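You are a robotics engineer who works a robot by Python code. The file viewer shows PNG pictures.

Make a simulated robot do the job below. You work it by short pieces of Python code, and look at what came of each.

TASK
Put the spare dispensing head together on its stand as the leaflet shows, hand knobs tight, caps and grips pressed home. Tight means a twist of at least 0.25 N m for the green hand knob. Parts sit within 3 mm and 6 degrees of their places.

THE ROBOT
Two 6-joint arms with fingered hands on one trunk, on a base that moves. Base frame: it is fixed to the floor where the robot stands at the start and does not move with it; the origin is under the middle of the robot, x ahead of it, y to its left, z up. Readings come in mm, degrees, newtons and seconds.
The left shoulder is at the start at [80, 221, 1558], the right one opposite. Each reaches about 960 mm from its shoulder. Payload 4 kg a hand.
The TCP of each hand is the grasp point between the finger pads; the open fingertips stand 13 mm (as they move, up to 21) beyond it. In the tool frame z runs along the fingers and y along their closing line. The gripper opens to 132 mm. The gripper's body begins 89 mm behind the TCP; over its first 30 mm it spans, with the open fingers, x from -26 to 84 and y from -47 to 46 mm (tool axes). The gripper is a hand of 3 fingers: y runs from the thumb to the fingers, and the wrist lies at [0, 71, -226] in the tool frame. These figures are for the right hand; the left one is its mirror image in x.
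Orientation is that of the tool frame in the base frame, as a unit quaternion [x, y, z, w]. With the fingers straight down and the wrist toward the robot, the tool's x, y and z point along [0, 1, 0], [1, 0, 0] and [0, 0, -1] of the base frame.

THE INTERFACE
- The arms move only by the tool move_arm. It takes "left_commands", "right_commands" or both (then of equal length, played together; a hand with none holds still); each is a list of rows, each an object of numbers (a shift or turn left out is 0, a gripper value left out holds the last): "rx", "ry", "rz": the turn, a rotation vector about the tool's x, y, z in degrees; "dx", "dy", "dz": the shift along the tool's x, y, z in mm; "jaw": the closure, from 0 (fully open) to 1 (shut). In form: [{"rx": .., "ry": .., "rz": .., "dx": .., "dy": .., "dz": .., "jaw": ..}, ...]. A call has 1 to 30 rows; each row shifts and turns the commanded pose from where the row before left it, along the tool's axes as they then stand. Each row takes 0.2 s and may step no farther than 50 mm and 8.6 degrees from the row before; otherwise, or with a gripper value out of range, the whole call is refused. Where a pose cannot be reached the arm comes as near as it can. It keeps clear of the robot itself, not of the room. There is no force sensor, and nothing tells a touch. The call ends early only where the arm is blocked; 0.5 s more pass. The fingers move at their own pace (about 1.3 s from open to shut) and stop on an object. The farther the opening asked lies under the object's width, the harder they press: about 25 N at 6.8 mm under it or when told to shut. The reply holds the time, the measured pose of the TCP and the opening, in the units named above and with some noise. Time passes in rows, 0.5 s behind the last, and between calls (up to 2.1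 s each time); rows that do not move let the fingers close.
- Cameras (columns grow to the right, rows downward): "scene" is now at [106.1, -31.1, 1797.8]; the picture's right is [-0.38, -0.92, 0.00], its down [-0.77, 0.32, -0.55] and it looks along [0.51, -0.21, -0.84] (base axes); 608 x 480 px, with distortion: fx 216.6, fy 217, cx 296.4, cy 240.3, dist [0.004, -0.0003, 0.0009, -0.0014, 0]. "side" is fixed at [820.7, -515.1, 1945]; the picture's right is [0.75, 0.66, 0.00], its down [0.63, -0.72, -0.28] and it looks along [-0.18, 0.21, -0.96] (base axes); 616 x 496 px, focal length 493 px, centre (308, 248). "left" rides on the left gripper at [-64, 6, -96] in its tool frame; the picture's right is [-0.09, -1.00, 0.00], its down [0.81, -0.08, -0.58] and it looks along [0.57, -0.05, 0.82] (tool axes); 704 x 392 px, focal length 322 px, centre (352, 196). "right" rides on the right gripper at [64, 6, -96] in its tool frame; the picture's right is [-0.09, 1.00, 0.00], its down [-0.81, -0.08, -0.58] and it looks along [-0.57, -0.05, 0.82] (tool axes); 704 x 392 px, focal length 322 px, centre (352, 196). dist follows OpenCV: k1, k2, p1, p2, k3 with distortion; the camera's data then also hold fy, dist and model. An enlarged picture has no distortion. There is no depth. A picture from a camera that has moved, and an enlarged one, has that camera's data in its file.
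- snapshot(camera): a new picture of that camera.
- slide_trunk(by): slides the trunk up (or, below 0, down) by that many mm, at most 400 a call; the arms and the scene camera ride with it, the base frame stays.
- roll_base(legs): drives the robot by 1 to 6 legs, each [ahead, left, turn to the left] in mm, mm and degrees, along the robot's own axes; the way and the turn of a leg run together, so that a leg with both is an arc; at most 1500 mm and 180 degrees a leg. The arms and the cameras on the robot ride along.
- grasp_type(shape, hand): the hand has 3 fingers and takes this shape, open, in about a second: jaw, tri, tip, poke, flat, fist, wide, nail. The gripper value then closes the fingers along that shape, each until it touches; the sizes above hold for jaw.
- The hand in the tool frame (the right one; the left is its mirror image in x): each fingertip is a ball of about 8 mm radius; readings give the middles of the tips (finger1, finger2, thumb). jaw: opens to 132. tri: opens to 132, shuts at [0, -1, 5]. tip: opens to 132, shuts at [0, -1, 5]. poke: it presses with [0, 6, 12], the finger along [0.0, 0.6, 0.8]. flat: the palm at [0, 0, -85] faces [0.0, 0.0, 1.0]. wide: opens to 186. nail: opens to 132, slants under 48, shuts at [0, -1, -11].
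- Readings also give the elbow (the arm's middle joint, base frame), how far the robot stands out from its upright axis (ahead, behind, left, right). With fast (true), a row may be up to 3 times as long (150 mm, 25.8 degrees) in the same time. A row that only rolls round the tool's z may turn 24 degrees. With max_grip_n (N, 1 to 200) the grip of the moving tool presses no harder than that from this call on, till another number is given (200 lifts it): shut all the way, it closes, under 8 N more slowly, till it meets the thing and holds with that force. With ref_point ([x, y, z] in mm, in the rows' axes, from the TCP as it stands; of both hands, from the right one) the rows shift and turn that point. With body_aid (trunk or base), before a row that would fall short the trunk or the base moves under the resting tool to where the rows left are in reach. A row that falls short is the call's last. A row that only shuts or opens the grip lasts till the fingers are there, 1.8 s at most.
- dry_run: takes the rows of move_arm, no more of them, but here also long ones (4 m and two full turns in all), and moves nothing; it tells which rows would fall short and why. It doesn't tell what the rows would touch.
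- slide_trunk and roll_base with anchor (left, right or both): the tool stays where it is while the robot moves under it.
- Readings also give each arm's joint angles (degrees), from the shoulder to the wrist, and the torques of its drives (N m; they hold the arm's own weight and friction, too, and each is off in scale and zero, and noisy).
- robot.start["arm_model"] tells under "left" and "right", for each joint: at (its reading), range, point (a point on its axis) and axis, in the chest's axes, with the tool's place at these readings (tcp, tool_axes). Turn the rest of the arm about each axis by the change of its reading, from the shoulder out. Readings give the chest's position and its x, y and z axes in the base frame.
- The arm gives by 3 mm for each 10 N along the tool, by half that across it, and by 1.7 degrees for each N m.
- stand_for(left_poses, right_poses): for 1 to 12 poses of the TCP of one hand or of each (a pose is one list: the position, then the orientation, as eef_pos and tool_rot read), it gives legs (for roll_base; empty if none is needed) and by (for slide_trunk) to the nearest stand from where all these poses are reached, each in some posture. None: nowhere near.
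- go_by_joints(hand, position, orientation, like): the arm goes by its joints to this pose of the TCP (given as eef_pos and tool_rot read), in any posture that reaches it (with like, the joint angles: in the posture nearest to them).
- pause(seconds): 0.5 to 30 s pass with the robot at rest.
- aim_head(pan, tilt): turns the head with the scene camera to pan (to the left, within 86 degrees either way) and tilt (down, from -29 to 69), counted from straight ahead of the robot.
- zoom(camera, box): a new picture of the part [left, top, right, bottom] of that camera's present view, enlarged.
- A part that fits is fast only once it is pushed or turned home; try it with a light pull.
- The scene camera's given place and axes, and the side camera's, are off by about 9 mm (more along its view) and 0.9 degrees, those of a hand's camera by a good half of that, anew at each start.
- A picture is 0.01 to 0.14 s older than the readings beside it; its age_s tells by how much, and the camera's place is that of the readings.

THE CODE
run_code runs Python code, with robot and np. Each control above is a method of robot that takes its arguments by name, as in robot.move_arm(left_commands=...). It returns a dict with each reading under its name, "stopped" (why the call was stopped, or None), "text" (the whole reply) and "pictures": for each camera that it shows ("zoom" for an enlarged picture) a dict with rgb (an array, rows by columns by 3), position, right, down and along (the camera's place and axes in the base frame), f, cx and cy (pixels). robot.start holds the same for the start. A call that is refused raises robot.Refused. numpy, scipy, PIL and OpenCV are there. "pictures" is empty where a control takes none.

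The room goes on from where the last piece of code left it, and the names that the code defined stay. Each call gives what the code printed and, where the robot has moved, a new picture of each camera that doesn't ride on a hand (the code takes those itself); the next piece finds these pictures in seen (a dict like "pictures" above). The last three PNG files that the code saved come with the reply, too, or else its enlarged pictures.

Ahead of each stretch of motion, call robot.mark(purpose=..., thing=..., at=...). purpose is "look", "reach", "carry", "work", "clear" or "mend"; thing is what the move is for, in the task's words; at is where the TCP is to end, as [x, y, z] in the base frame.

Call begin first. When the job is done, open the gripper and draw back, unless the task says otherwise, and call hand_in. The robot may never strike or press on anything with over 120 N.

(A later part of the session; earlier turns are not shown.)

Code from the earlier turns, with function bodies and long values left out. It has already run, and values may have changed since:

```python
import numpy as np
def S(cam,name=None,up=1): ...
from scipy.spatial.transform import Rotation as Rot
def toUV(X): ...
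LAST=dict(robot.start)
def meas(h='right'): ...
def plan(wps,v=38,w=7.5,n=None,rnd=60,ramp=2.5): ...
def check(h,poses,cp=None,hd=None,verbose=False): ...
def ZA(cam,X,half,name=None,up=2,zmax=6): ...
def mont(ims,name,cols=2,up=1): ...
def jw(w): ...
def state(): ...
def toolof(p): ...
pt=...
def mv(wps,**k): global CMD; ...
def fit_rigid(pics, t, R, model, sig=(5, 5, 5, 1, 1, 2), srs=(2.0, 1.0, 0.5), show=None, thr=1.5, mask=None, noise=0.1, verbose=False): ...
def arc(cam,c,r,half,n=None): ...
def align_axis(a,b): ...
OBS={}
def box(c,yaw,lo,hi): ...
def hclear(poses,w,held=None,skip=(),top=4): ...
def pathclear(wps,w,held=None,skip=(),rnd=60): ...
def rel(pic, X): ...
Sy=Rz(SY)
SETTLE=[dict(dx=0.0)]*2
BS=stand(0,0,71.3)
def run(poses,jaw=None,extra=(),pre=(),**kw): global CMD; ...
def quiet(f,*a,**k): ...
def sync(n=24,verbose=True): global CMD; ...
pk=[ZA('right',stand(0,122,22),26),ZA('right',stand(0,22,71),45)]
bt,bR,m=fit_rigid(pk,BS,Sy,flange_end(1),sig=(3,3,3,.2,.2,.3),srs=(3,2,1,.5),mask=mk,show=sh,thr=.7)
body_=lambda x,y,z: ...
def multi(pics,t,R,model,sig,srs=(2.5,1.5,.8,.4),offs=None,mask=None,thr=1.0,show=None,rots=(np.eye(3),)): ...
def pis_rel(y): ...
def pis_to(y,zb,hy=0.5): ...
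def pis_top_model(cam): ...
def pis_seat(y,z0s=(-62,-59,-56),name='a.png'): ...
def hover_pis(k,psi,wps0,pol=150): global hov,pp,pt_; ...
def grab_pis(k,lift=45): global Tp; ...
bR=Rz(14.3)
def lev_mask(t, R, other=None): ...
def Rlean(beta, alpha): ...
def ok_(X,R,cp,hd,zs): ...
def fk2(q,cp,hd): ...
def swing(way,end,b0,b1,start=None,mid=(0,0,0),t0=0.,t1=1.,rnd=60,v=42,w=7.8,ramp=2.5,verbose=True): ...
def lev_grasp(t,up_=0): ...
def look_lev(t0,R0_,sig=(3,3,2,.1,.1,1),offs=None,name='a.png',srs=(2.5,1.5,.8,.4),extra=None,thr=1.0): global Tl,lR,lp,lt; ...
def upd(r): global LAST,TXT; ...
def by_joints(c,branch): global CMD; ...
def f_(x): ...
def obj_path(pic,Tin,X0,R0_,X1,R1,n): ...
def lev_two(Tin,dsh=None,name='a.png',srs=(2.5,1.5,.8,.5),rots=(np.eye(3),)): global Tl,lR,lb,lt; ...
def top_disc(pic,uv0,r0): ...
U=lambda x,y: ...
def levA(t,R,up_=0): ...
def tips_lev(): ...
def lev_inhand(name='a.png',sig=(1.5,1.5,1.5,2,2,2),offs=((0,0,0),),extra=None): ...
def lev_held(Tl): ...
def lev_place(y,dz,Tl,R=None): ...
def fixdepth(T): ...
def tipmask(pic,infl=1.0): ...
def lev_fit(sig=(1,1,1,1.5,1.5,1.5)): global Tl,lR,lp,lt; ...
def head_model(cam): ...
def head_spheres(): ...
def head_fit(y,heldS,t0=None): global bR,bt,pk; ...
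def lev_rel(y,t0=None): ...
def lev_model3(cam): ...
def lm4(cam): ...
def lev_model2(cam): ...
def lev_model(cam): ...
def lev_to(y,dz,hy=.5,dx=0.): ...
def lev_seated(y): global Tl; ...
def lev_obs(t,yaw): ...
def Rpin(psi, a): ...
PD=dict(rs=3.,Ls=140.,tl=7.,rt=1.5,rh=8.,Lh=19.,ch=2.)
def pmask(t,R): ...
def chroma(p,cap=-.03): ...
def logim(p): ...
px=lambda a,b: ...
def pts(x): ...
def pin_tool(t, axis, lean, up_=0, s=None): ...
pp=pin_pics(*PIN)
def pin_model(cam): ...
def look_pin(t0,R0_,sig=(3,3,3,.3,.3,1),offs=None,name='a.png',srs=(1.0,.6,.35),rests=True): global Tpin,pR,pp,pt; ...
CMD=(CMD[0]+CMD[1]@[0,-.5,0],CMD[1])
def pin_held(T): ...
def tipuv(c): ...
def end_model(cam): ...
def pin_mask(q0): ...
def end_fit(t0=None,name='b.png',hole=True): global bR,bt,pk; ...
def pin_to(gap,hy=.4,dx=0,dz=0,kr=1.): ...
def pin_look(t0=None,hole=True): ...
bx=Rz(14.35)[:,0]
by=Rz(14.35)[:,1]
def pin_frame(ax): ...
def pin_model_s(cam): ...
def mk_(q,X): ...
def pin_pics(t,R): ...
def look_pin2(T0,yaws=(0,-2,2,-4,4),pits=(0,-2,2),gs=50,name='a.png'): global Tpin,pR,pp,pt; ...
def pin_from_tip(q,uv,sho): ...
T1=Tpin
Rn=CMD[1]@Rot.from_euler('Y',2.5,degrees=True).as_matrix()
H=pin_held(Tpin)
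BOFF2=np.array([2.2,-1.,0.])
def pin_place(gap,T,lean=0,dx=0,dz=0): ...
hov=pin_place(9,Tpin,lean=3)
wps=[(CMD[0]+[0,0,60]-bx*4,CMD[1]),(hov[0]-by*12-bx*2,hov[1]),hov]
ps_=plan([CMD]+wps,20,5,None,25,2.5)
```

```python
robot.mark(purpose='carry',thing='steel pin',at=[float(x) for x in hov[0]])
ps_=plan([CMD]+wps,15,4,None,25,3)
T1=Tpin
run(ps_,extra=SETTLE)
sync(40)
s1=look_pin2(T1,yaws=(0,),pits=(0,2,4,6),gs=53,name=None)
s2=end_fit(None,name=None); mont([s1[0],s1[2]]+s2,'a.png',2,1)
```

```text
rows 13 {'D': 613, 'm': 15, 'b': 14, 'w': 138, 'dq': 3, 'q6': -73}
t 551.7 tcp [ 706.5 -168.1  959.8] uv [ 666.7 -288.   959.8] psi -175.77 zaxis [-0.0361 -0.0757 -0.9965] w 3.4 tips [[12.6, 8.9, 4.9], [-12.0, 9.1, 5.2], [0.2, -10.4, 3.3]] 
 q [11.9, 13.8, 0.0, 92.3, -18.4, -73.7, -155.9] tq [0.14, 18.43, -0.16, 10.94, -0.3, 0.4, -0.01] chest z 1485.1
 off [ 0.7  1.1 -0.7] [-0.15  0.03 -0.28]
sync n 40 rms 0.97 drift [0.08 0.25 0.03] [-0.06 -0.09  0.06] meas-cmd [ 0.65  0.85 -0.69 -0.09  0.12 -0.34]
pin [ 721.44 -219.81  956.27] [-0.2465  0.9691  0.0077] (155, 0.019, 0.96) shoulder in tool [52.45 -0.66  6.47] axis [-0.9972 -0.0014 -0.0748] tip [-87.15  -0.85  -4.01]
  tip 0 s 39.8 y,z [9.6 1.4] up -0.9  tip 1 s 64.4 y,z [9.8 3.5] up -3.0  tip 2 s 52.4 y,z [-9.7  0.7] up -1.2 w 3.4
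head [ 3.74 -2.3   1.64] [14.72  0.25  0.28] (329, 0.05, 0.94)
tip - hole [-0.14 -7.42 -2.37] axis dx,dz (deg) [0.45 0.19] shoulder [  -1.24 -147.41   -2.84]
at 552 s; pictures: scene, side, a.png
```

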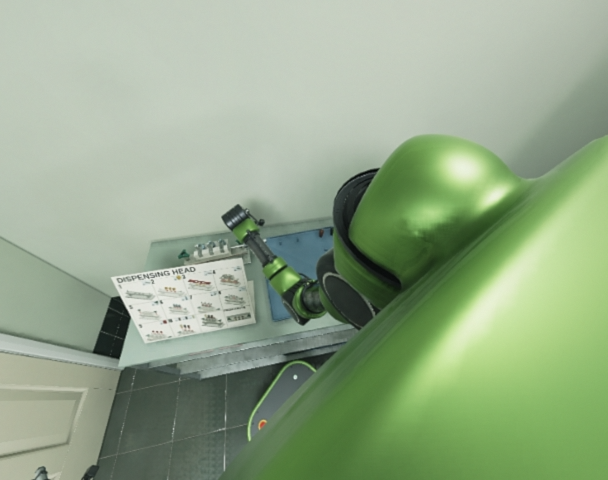

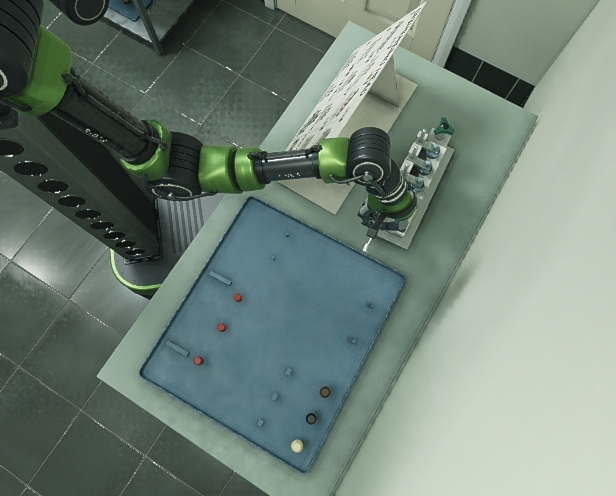

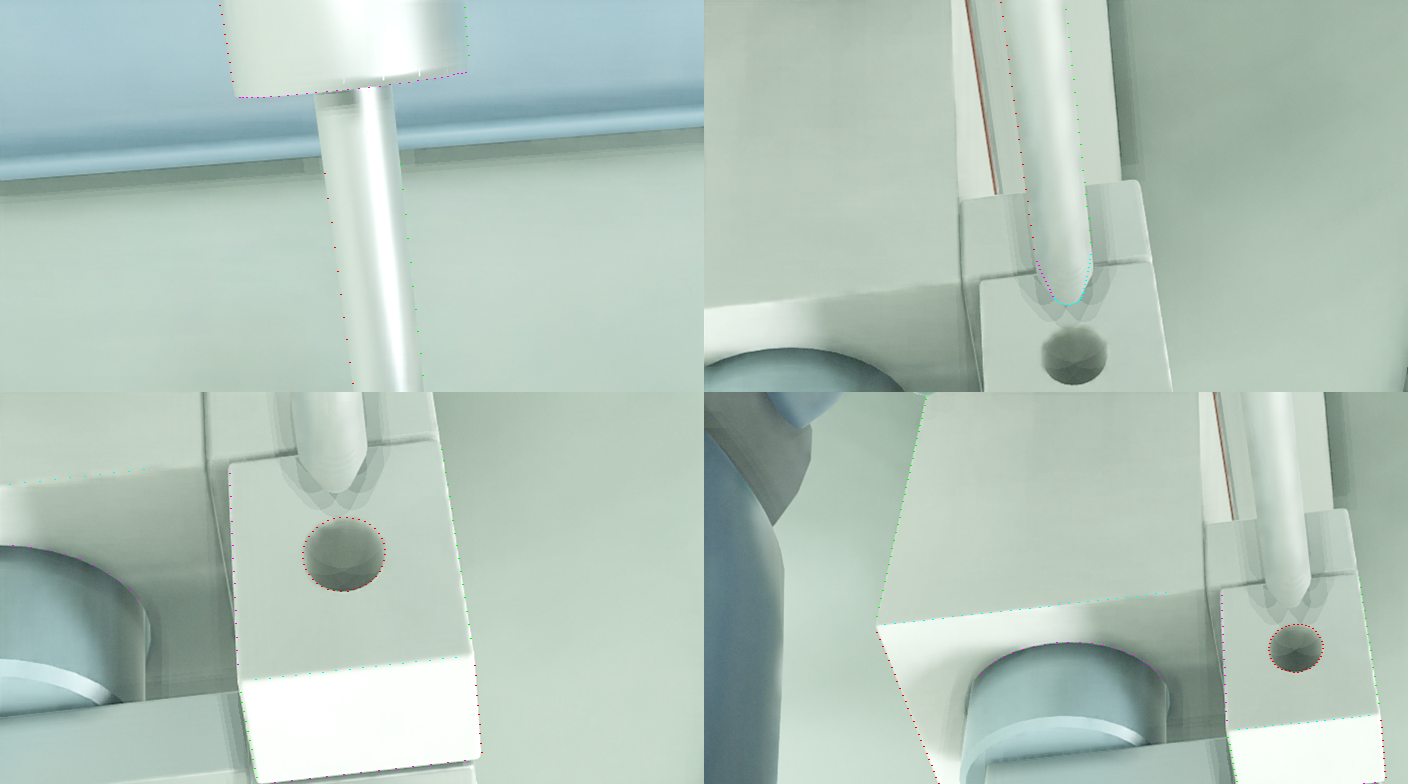

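```python
c=pin_to(1.8,hy=.3); print((c[0]-CMD[0]).round(2),np.degrees(Rot.from_matrix(c[1]@CMD[1].T).as_rotvec()).round(2))
mv([c],n=4,extra=SETTLE)
pin_look(bt)
```

```text
[-0.43  5.88  2.5 ] [-0.18 -0.05  0.45]
rows 6 {'D': 555, 'm': 16, 'b': 45, 'w': 138, 'dq': 0, 'q6': -74}
t 553.0 tcp [ 706.3 -163.8  961.3] uv [ 667.2 -283.7  961.3] psi -175.03 zaxis [-0.0372 -0.0747 -0.9965] w 3.4 tips [[12.6, 8.9, 4.9], [-12.0, 9.1, 5.2], [0.2, -10.4, 3.3]] 
 q [11.5, 14.4, 0.0, 91.9, -18.4, -73.9, -156.0] tq [0.34, 18.13, -0.07, 10.68, -0.29, 0.47, -0.02] chest z 1485.1
 off [ 0.9 -0.7 -1.7] [ 0.17  0.29 -0.06]
pin [ 722.18 -215.14  958.49] [-0.2535  0.9673  0.0095] (157, 0.02, 0.96) shoulder in tool [52.44 -0.67  6.55] axis [-0.9971 -0.0012 -0.0759] tip [-87.16  -0.84  -4.07]
  tip 0 s 39.8 y,z [9.6 1.4] up -0.9  tip 1 s 64.3 y,z [9.8 3.5] up -3.0  tip 2 s 52.3 y,z [-9.7  0.7] up -1.2 w 3.4
head [ 3.74 -3.3   1.84] [14.73  0.32  0.37] (301, 0.039, 0.96)
tip - hole [ 0.71 -2.06 -0.1 ] axis dx,dz (deg) [0.04 0.23] shoulder [   0.6  -142.06   -0.65]
at 553 s; pictures: scene, side, a.png
```

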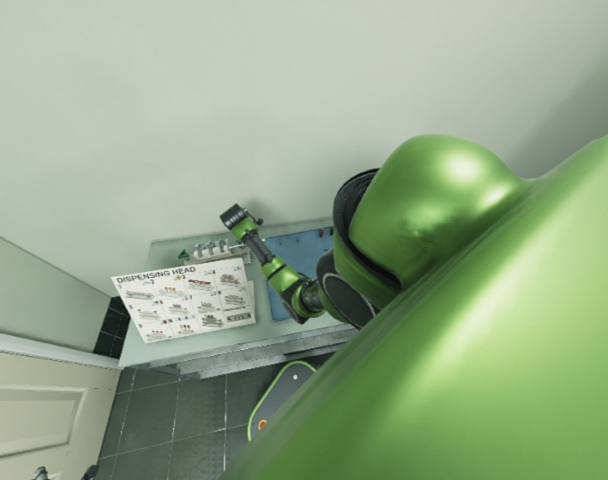

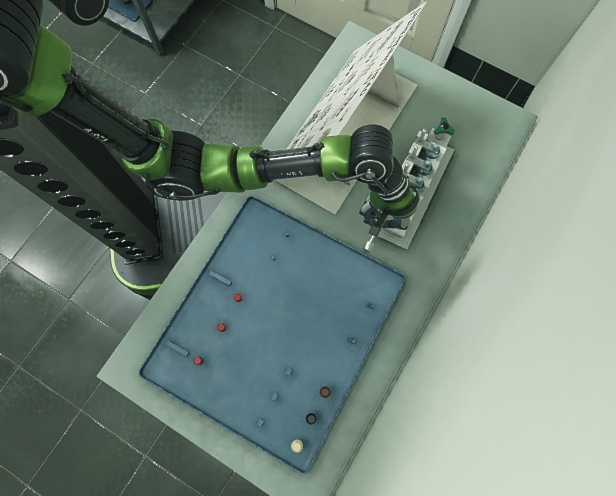

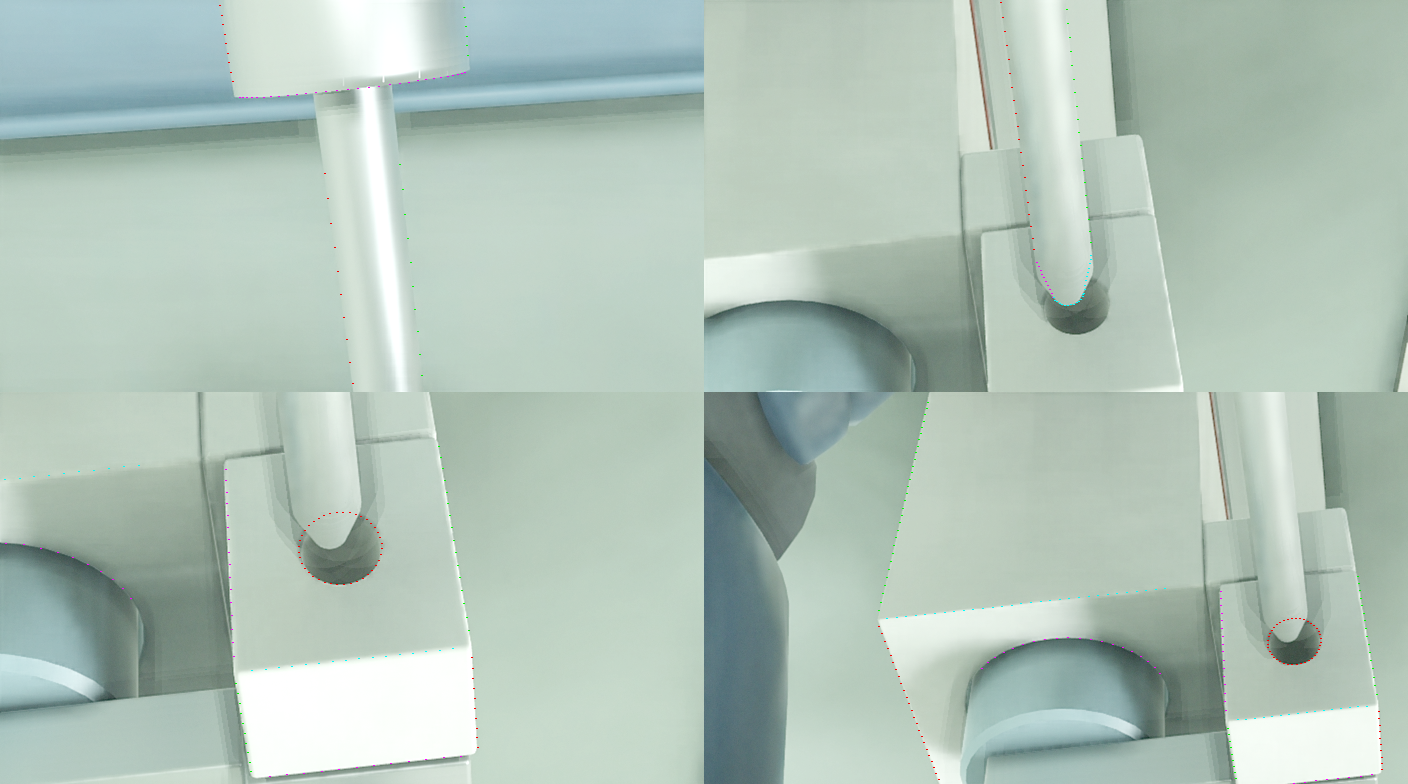

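```python
robot.mark(purpose='work',thing='steel pin',at=[float(x) for x in CMD[0]+by*64])
def adv(d,dx=0,dz=0,n=3,extra=SETTLE):
    mv([(CMD[0]+by*d+bx*dx+[0,0,dz],CMD[1])],n=n,extra=extra)
def pin_look(t0=None,hole=True):
    global pp,pt,pR,Tpin
    p=S('right');p['cam']='right';t,R=toolof(p); t0p=t+R@Tpin[0]; R0p=R@Tpin[1]
    pp=[logim(x) for x in pin_pics(t0p,R0p)]; pt,pR=t0p,R0p
    s2=quiet(end_fit,t0,name=None,hole=hole); tm=tipmask(pp[0]); s1=[]
    mk=lambda q,X:tm(q,X)&(((X-bt)@bR[:,1])<-68.5)
    pt,pR,m=fit_rigid(pp,t0p,R0p,pin_model,sig=(1.5,1.5,1.5,1.5,1.5,1.5),srs=(1.5,1,.6,.35),mask=mk,thr=.7,show=s1)
    Tpin=(R.T@(pt-t),R.T@pR); print('pin',m,'in tool',Tpin[0].round(2),Tpin[1][:,2].round(4),'w',LAST['right_width'])
    for k,tp in enumerate(LAST['right_fingertips']):
        d=np.array(tp)-Tpin[0]; s=d@Tpin[1][:,2]; e=d-s*Tpin[1][:,2]; print('  tip',k,'s',s.round(1),'y,z',e[1:].round(1),end='')
    print(); s2=end_fit(bt,name=None,hole=hole); mont([s1[0],s1[2]]+s2,'a.png',2,1)
adv(4,-0.5,-0.7)
pin_look(bt)
```

```text
rows 5 {'D': 557, 'm': 16, 'b': 43, 'w': 138, 'dq': 0, 'q6': -74}
t 554.5 tcp [ 704.3 -160.2  962.4] uv [ 665.9 -279.8  962.4] psi -175.03 zaxis [-0.0372 -0.0747 -0.9965] w 2.0 tips [[11.8, 7.9, 5.0], [-12.2, 6.9, 5.6], [0.4, -9.5, 2.9]] 
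 q [11.0, 14.5, 0.0, 91.8, -18.6, -74.0, -155.5] tq [0.2, 19.12, -0.14, 10.66, -0.3, 0.45, -0.03] chest z 1485.1
 off [ 0.4 -0.9  0.1] [ 0.17  0.29 -0.06]
pin (152, 0.028, 0.95) in tool [52.41 -1.17  6.53] [-0.9955  0.0119 -0.0944] w 2.0
  tip 0 s 40.7 y,z [8.6 2.3]  tip 1 s 64.5 y,z [7.3 5.2]  tip 2 s 52.0 y,z [-8.9  1.3]
head [ 2.58 -2.91  1.41] [14.81  0.41  0.41] (278, 0.042, 0.97)
tip - hole [-1.95  1.55  2.4 ] axis dx,dz (deg) [-0.61  1.25] shoulder [  -0.47 -138.41   -0.64]
at 554 s; pictures: scene, side, a.png
```

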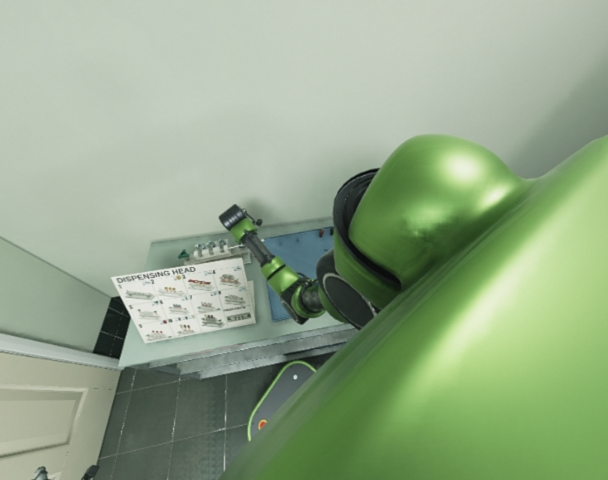

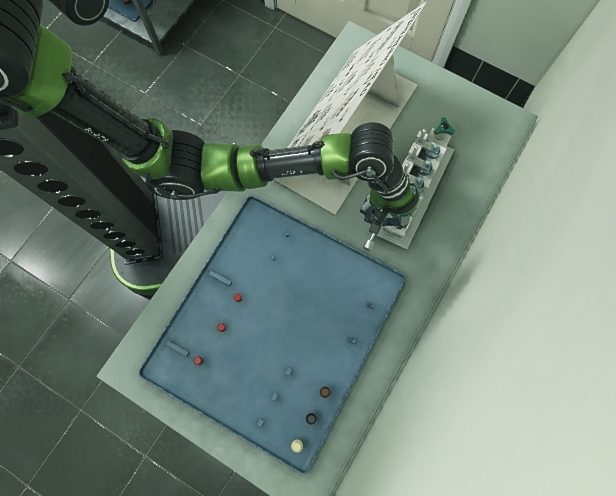

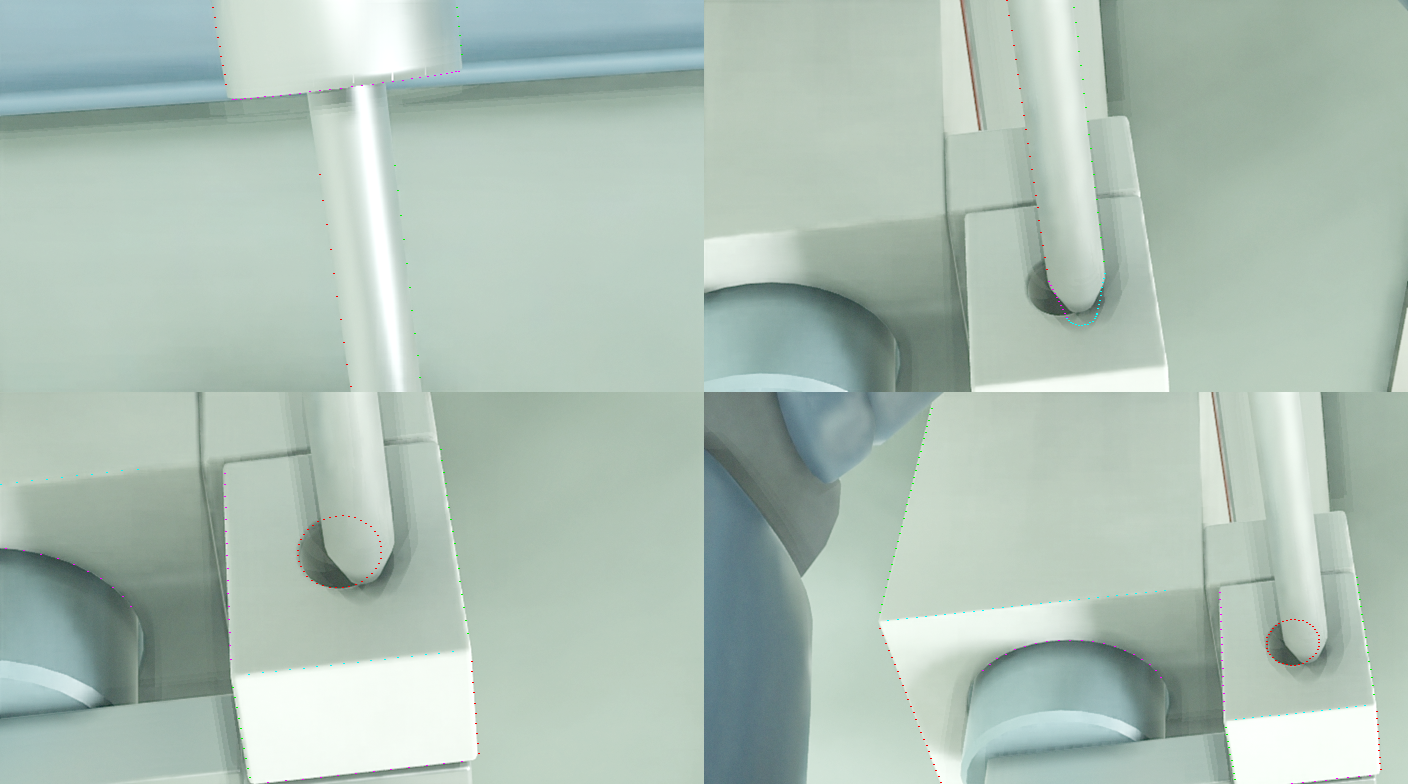

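```python
c=pin_to(-1.3,hy=0.,dz=-.2); print((c[0]-CMD[0]).round(2),np.degrees(Rot.from_matrix(c[1]@CMD[1].T).as_rotvec()).round(2))
mv([c],n=3,extra=SETTLE)
pin_look(bt)
```

```text
[ 1.05  0.04 -0.71] [-1.21 -0.32 -0.6 ]
rows 5 {'D': 560, 'm': 17, 'b': 40, 'w': 137, 'dq': 1, 'q6': -74}
t 555.5 tcp [ 705.3 -160.2  961.6] uv [ 666.9 -280.   961.6] psi -175.7 zaxis [-0.0263 -0.0959 -0.995 ] w 2.0 tips [[12.0, 7.7, 4.3], [-12.1, 8.5, 4.9], [0.4, -9.5, 2.9]] 
 q [10.4, 14.9, 0.0, 91.1, -20.2, -74.3, -154.9] tq [0.21, 19.29, 0.0, 10.64, -0.31, 0.46, -0.02] chest z 1485.1
 off [ 0.3 -0.9  0. ] [ 0.15 -0.07 -0.05]
pin (143, 0.025, 0.97) in tool [52.33 -2.33  7.37] [-0.9933  0.0316 -0.1114] w 2.0
  tip 0 s 40.7 y,z [8.7 1.5]  tip 1 s 64.6 y,z [8.8 4.7]  tip 2 s 51.9 y,z [-8.8  1.3]
head [ 2.92 -3.67  2.48] [14.84  0.31  0.37] (282, 0.04, 0.94)
tip - hole [-1.85  1.75  2.3 ] axis dx,dz (deg) [-1.21  1.15] shoulder [   1.09 -138.19   -0.5 ]
at 556 s; pictures: scene, side, a.png
```

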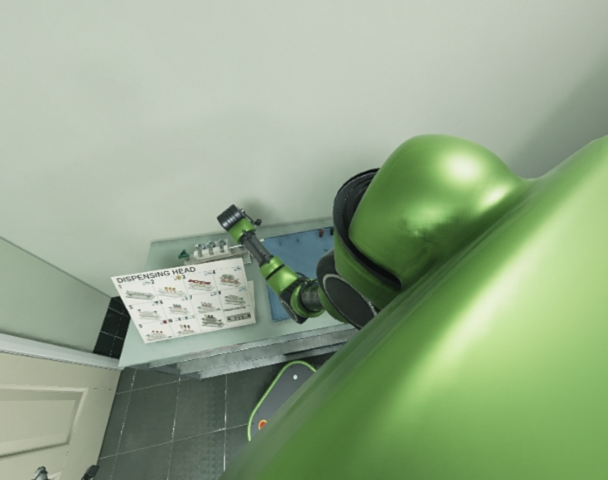

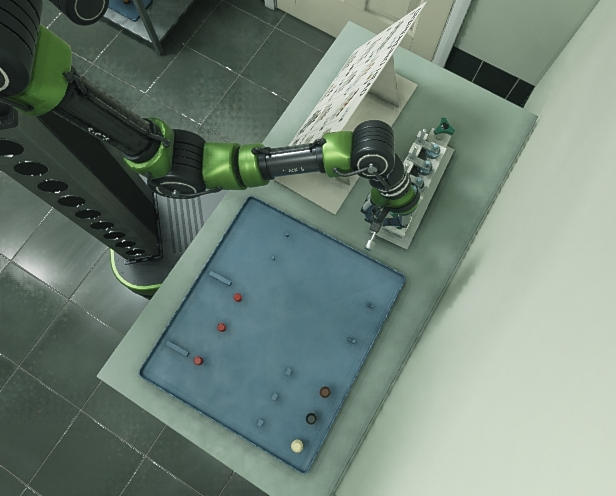

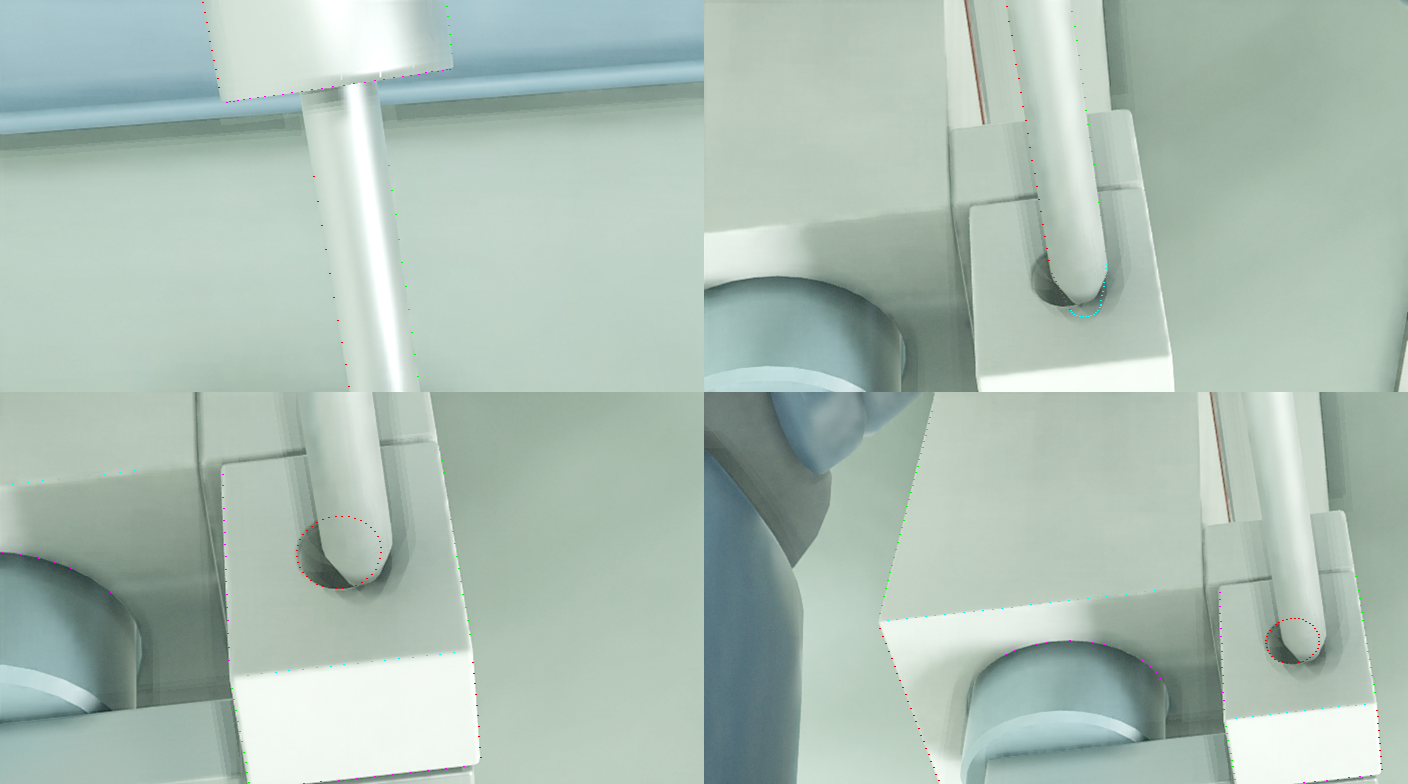

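```python
adv(6,0,-0.4,n=4)
pin_look(bt,hole=False)
```

```text
rows 6 {'D': 563, 'm': 17, 'b': 38, 'w': 138, 'dq': 0, 'q6': -74}
t 556.8 tcp [ 703.3 -154.1  961.1] uv [ 666.  -273.7  961.1] psi -175.7 zaxis [-0.0263 -0.0959 -0.995 ] w 2.0 tips [[12.0, 7.7, 4.3], [-12.1, 7.0, 5.1], [0.4, -9.5, 2.9]] 
 q [9.7, 15.3, 0.0, 90.5, -20.6, -74.4, -154.1] tq [-0.44, 19.86, -0.13, 10.33, -0.36, 0.46, 0.02] chest z 1485.1
 off [-0.2 -0.6 -0.1] [ 0.15 -0.07 -0.05]
pin (128, 0.014, 0.98) in tool [52.5  -1.38  6.88] [-0.9953  0.0118 -0.0959] w 2.0
  tip 0 s 40.7 y,z [8.6 1.3]  tip 1 s 64.6 y,z [7.6 4.4]  tip 2 s 52.1 y,z [-8.7  1. ]
head [ 3.45 -3.85  1.47] [14.82  0.38  0.51] (250, 0.037, 0.96)
tip - hole [-0.55  8.17 -0.23] axis dx,dz (deg) [-0.11  0.16] shoulder [  -0.28 -131.83   -0.63]
at 557 s; pictures: scene, side, a.png
```

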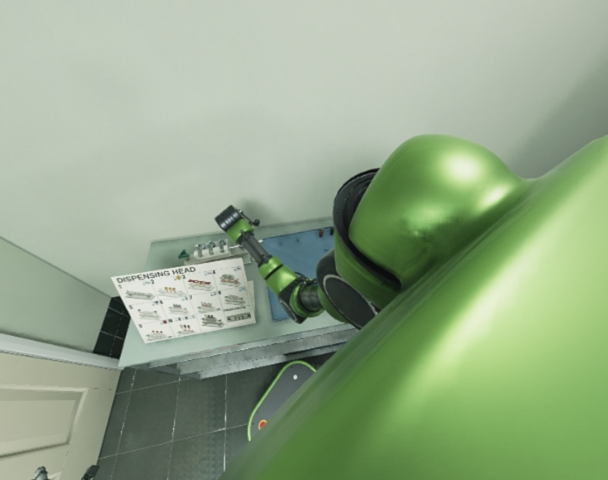

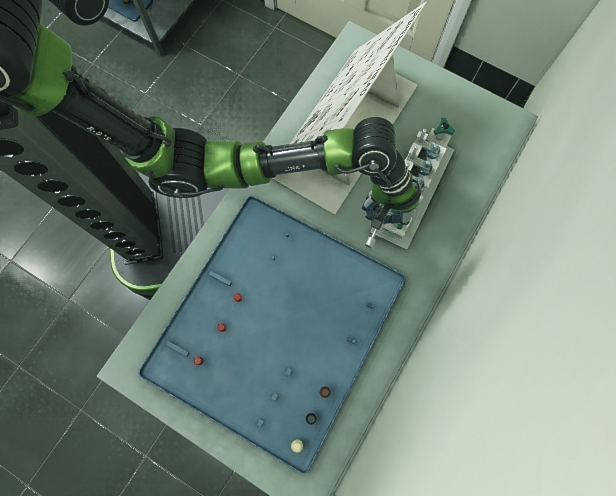

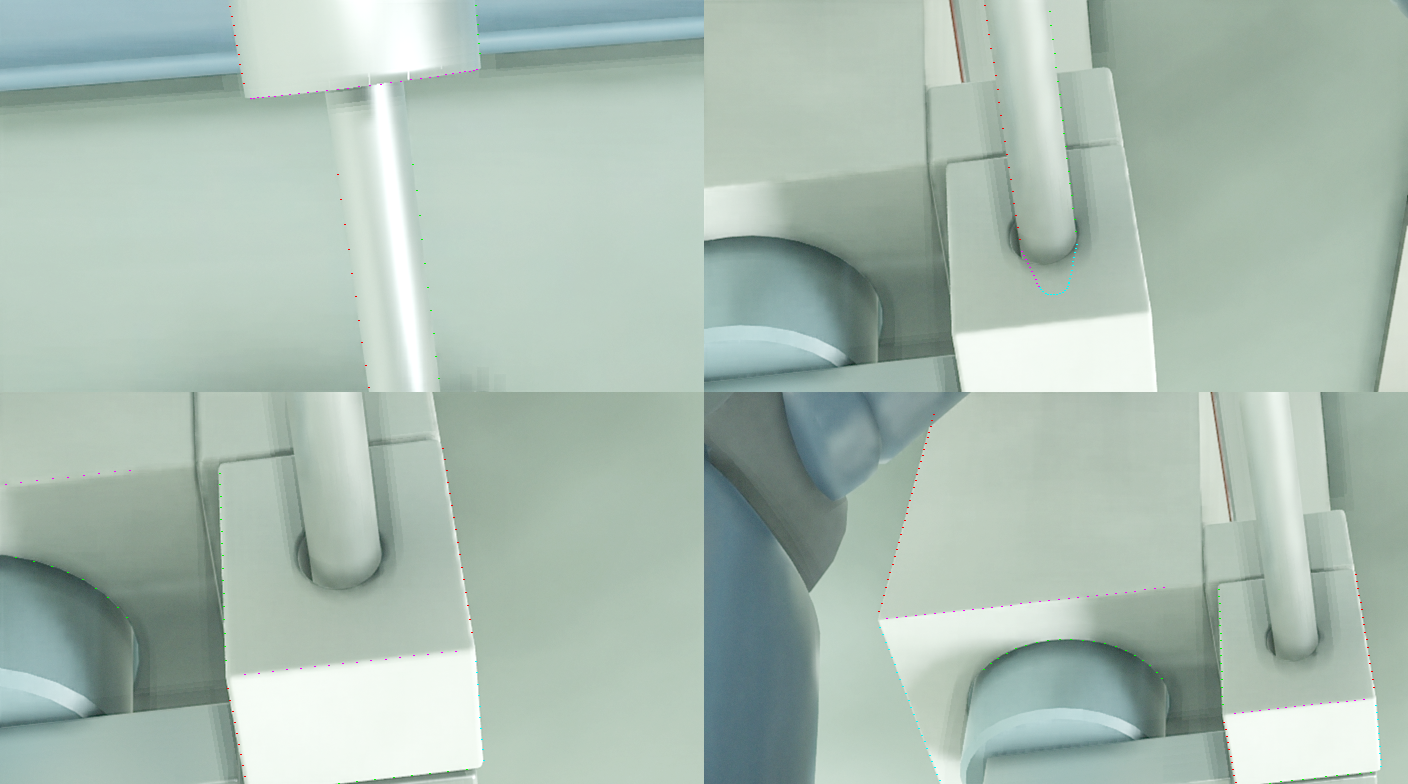

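```python
adv(22,0.4,0.1,n=7)
pin_look(bt,hole=False)
```

```text
rows 9 {'D': 572, 'm': 18, 'b': 31, 'w': 138, 'dq': 1, 'q6': -74}
t 558.7 tcp [ 698.2 -132.3  960.9] uv [ 664.7 -251.3  960.9] psi -175.7 zaxis [-0.0263 -0.0959 -0.995 ] w 2.0 tips [[12.0, 7.7, 4.3], [-12.1, 7.0, 5.1], [0.4, -9.5, 2.9]] 
 q [7.4, 17.0, 0.0, 88.1, -21.9, -74.5, -151.7] tq [0.16, 20.21, -0.11, 10.86, -0.29, 0.47, 0.0] chest z 1485.1
 off [-0.2 -0.2 -0.4] [ 0.15 -0.07 -0.05]
pin (108, 0.017, 0.98) in tool [52.54 -1.48  6.82] [-0.9957  0.0131 -0.0917] w 2.0
  tip 0 s 40.7 y,z [8.6 1.2]  tip 1 s 64.6 y,z [7.6 4.2]  tip 2 s 52.2 y,z [-8.7  0.9]
head [ 2.78 -2.97  0.07] [14.75  0.03  0.51] (206, 0.026, 0.97)
tip - hole [ 0.16 30.38 -0.73] axis dx,dz (deg) [-0.09  0.15] shoulder [   0.38 -109.62   -1.11]
at 559 s; pictures: scene, side, a.png
```

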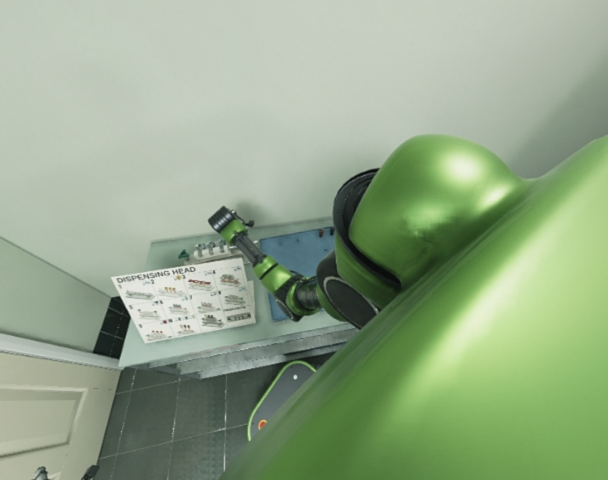

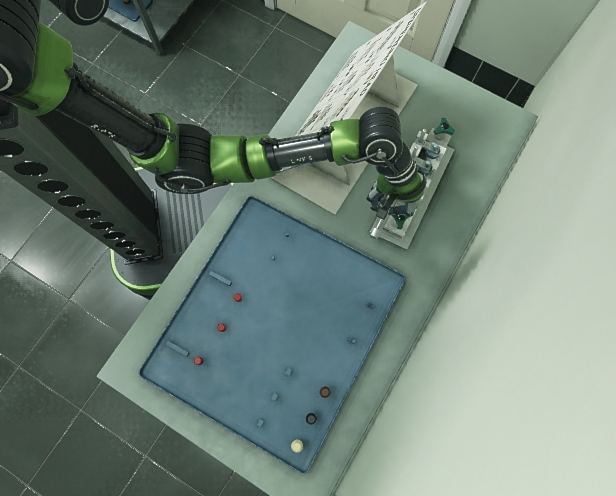

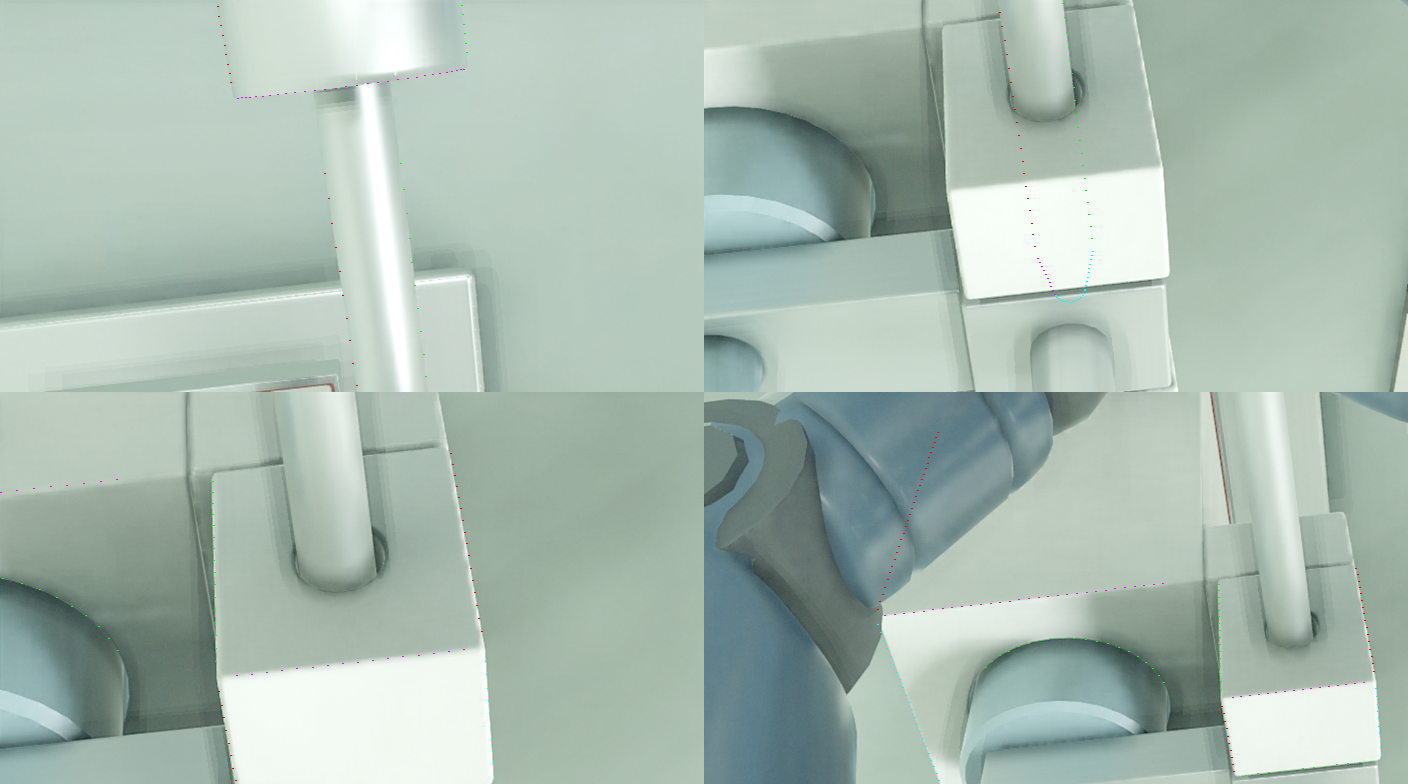

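```python
adv(32.5,0.0,0.7,n=9)
pin_look(bt,hole=False)
```

```text
rows 11 {'D': 586, 'm': 20, 'b': 28, 'w': 139, 'dq': 1, 'q6': -74}
t 561.0 tcp [689.8 -99.9 962. ] uv [ 662.  -217.9  962. ] psi -175.87 zaxis [-0.0277 -0.0974 -0.9949] w 2.7 tips [[12.6, 7.7, 4.1], [-12.1, 7.0, 5.1], [0.4, -9.5, 2.9]] 
 q [4.1, 19.8, 0.0, 84.2, -23.6, -74.9, -148.3] tq [-0.85, 22.87, -0.02, 12.64, -0.2, 0.75, 0.12] chest z 1485.1
 off [-0.6  0.7  0. ] [ 0.05 -0.   -0.22]
pin (72, 0.02, 0.97) in tool [52.82 -1.94  6.6 ] [-0.9965  0.0205 -0.0807] w 2.7
  tip 0 s 40.5 y,z [8.8 0.8]  tip 1 s 65.0 y,z [7.6 3.7]  tip 2 s 52.4 y,z [-8.6  0.5]
head [ 3.43 -4.43  1.11] [14.83  0.06  0.59] (147, 0.027, 0.95)
tip - hole [-0.14 62.95 -1.56] axis dx,dz (deg) [-0.61 -0.51] shoulder [  1.35 -77.03  -0.31]
at 561 s; pictures: scene, side, a.png
```

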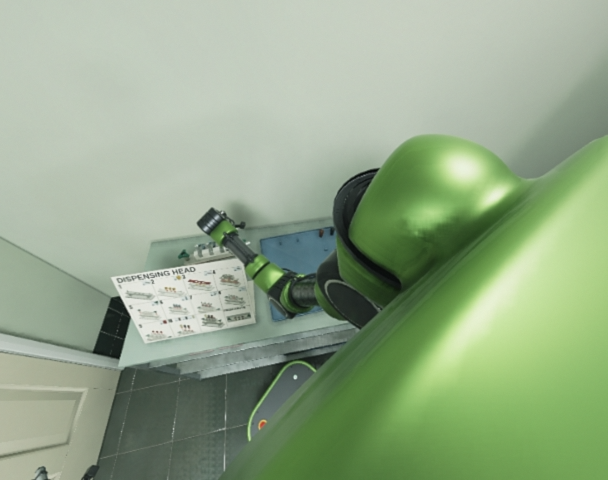

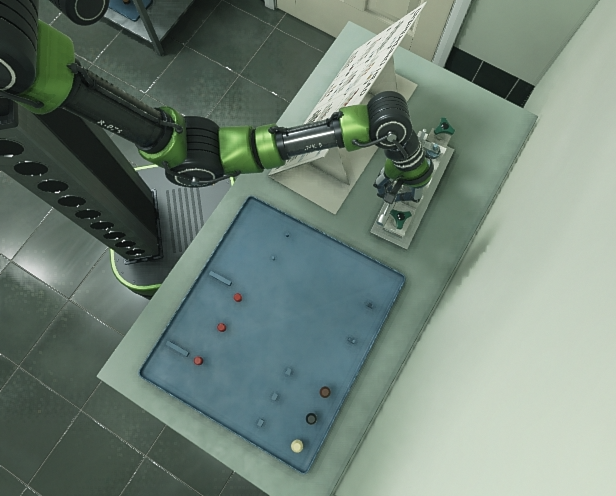

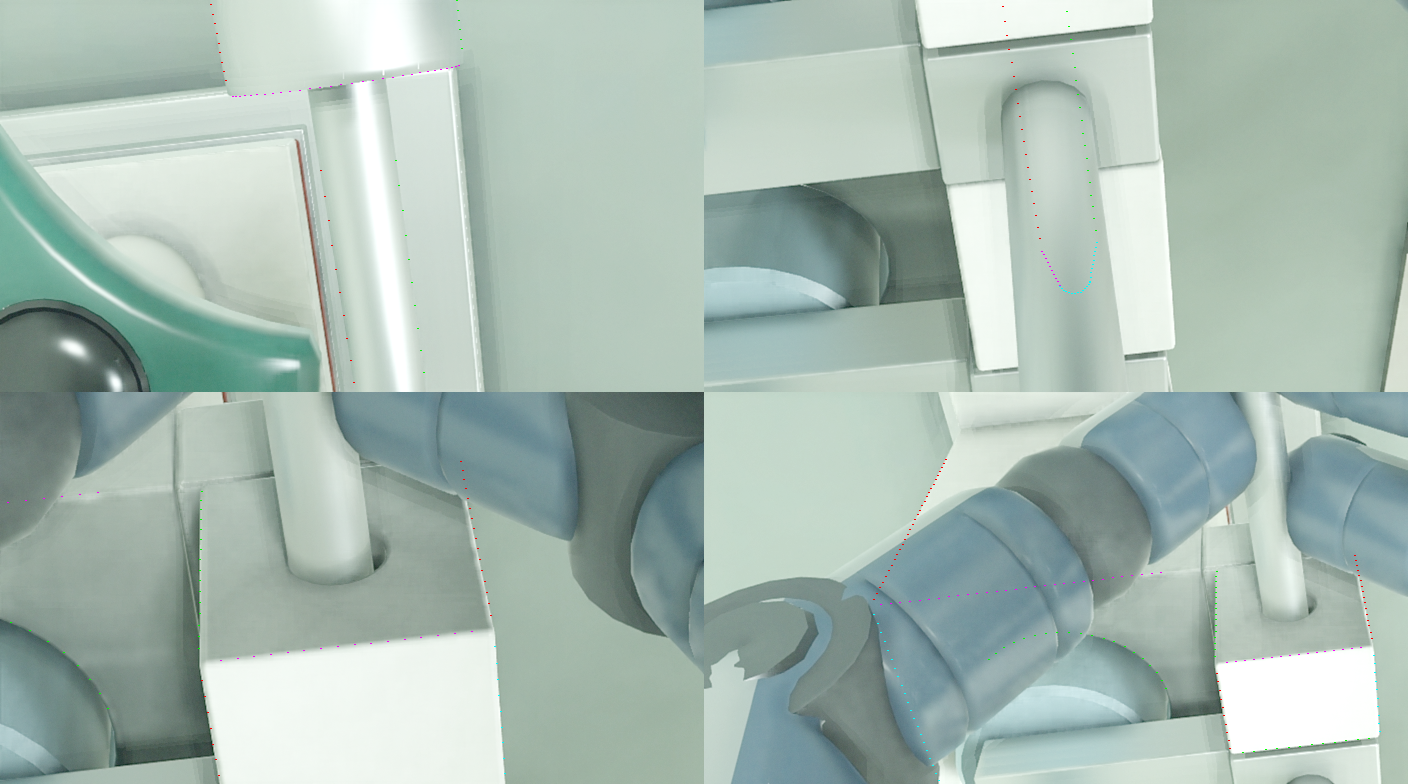

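```python
sync(40)
axis_pt=rel(pk[0],bt+bR@[-35.9,-68,11.1])+(meas()[0]-CMD[0])*[.5,.5,.5]   # hole mouth in the commanded frame
print('hole mouth',Sy.T@(axis_pt-BS))
Rpush=pin_tool(axis_pt,by,3)[1]@Rot.from_euler('Y',1,degrees=True).as_matrix()
FT=np.array([-12,12.,5.])
def push_pose(gap_face,dz=0,dx=0):
    # front fingertip's ball touches a face that stands gap_face before the lug
    X=axis_pt-by*(gap_face+8)+[0,0,dz]+bx*dx; return (X-Rpush@FT,Rpush)
OBS['pin']=[box(axis_pt,14.35,(-3,-77,-5),(3,0,3)),box(axis_pt,14.35,(-9,-95,-12),(9,-77,7))]
c1=(CMD[0]-by*92+[0,0,2],Rpush); c2=push_pose(95+5,dz=-2.5)
print((c2[0]-c1[0])@np.stack([bx,by,[0,0,1]],1))
ps_=plan([CMD,c1],22,5,None,10,2.5); print(len(ps_),hclear(ps_,27)); ps2=plan([c1,c2],8,5,None,10,1.5); print(len(ps2),hclear(ps2,27),hclear([c2],8))
print(hclear([push_pose(18)],8),check('right',[push_pose(18)]))
```

```text
sync n 40 rms 0.96 drift [0.17 0.47 0.01] [0.12 0.1  0.01] meas-cmd [-0.75  0.19  0.01 -0.07 -0.1  -0.22]
hole mouth [-32.66767825 -70.43976133  13.39263482]
[11.62975112 -3.90170866 -1.38361552]
7 [('pin', 3.1), ('knobR', 9.1), ('body', 12.2), ('lR', 27.9)]
3 [('pin', 4.4), ('knobR', 36.2), ('stand', 72.4), ('body', 73.6)] [('pin', 3.1), ('knobR', 38.7), ('stand', 71.5), ('body', 71.8)]
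[('pin', -10.0), ('knobR', 12.4), ('body', 18.5), ('lR', 34.0)] {'D': 580, 'm': 22, 'b': 34, 'w': 129, 'dq': 0, 'q6': -73}
at 561 s; pictures: scene, side
```

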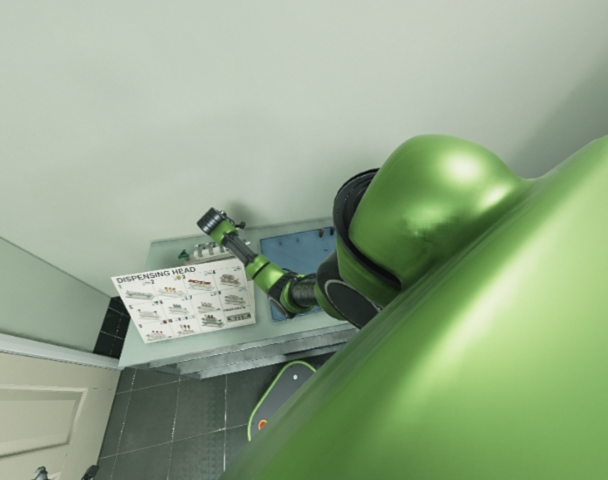

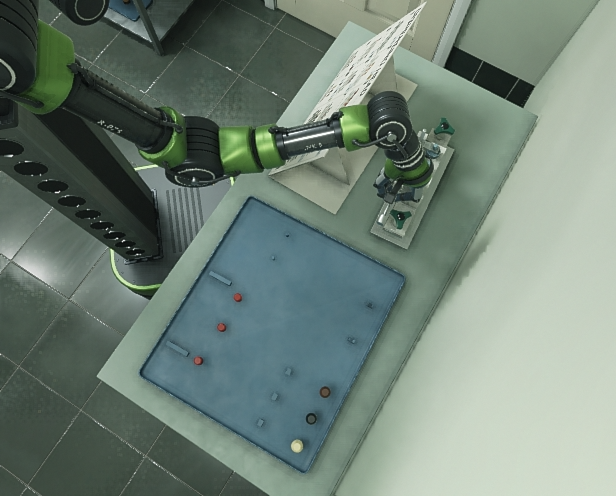

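```python
robot.mark(purpose='reach',thing='head of the steel pin',at=[float(x) for x in c2[0]])
c1=(CMD[0]-by*97+[0,0,2],Rpush); c2=push_pose(95+6,dz=-2.5)
ps_=plan([CMD,c1],22,5,None,10,2.5); ps2=plan([c1,c2],8,5,3,10,1.5)
run(ps_+ps2,jaw=[jw(30)]*(len(ps_)+1)+[jw(8)]*2,pre=[dict(jaw=jw(30))],extra=SETTLE)
sync(40)
def pin_seen(name='a.png',guess=None):
    global pp,pt,pR,SH
    p=S('right');p['cam']='right';t,R=toolof(p)
    s2=quiet(end_fit,bt,name=None,hole=False)
    t0=bt+bR@[-35.9,-68-(SH if guess is None else guess),9.5]; M=pin_frame(bR@[0,1,.015])
    pp=[logim(ZA('right',t0-by*8,16)),logim(ZA('right',(t0+bt+bR@[-35.9,-68,11])/2,25))]; tm=tipmask(pp[0]); mk=lambda q,X:tm(q,X)&(((X-bt)@bR[:,1])<-68.5); s1=[]
    def mdl(cam): return pin_model(cam)+[arc(cam,(0,0,-PD['Lh']+PD['ch']),PD['rh'],60,24)]
    pt,pR,m=multi(pp,t0,M,mdl,(1,3,1,.7,.7,.7),srs=(1.5,.8,.4),offs=[by*a for a in(0,-2.5,2.5,-5,5)],mask=mk,thr=.6,show=s1)
    s2=quiet(end_fit,bt,name=None,hole=False)
    sho=bR.T@(pt-bt)-[-35.9,-68,11.1]; SH=-sho[1]; ft=t+R@np.array(LAST['right_fingertips'][1]); e=pR.T@(ft-pt)
    print('head',(Sy.T@(bt-BS)).round(2),'shoulder',sho.round(2),m,'axis',np.degrees((bR.T@pR[:,2])[[0,2]]).round(2),'fingertip: up,side,gap',np.round([e[0],e[1],-e[2]-PD['Lh']-8],2))
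    mont(s1+[s2[0],p],name,2,1)
SH=77
pin_seen()
```

```text
rows 13 {'D': 584, 'm': 13, 'b': 28, 'w': 122, 'dq': 3, 'q6': -74}
t 565.1 tcp [ 725.5 -190.7  963.8] uv [ 681.5 -313.5  963.8] psi -175.55 zaxis [-0.0466 -0.0373 -0.9982] w 10.2 tips [[11.7, 10.4, 4.0], [-12.3, 11.0, 3.8], [-0.4, -11.9, 2.5]] 
 q [16.5, 13.9, 0.0, 93.0, -14.0, -72.6, -159.6] tq [0.27, 17.78, -0.09, 10.48, -0.24, 0.42, -0.01] chest z 1485.1
 off [-0.3  0.4  1.2] [-0.42  0.02  0.1 ]
sync n 40 rms 0.98 drift [-0.   -0.08 -0.26] [-0.17 -0.07 -0.08] meas-cmd [-0.33  0.47  1.46 -0.25  0.09  0.18]
head [ 3.66 -2.24  0.67] shoulder [  0.92 -76.9   -2.34] (185, 0.022, 0.99) axis [-0.56  0.48] fingertip: up,side,gap [ 3.47 -0.01  5.62]
at 565 s; pictures: scene, side, a.png
```

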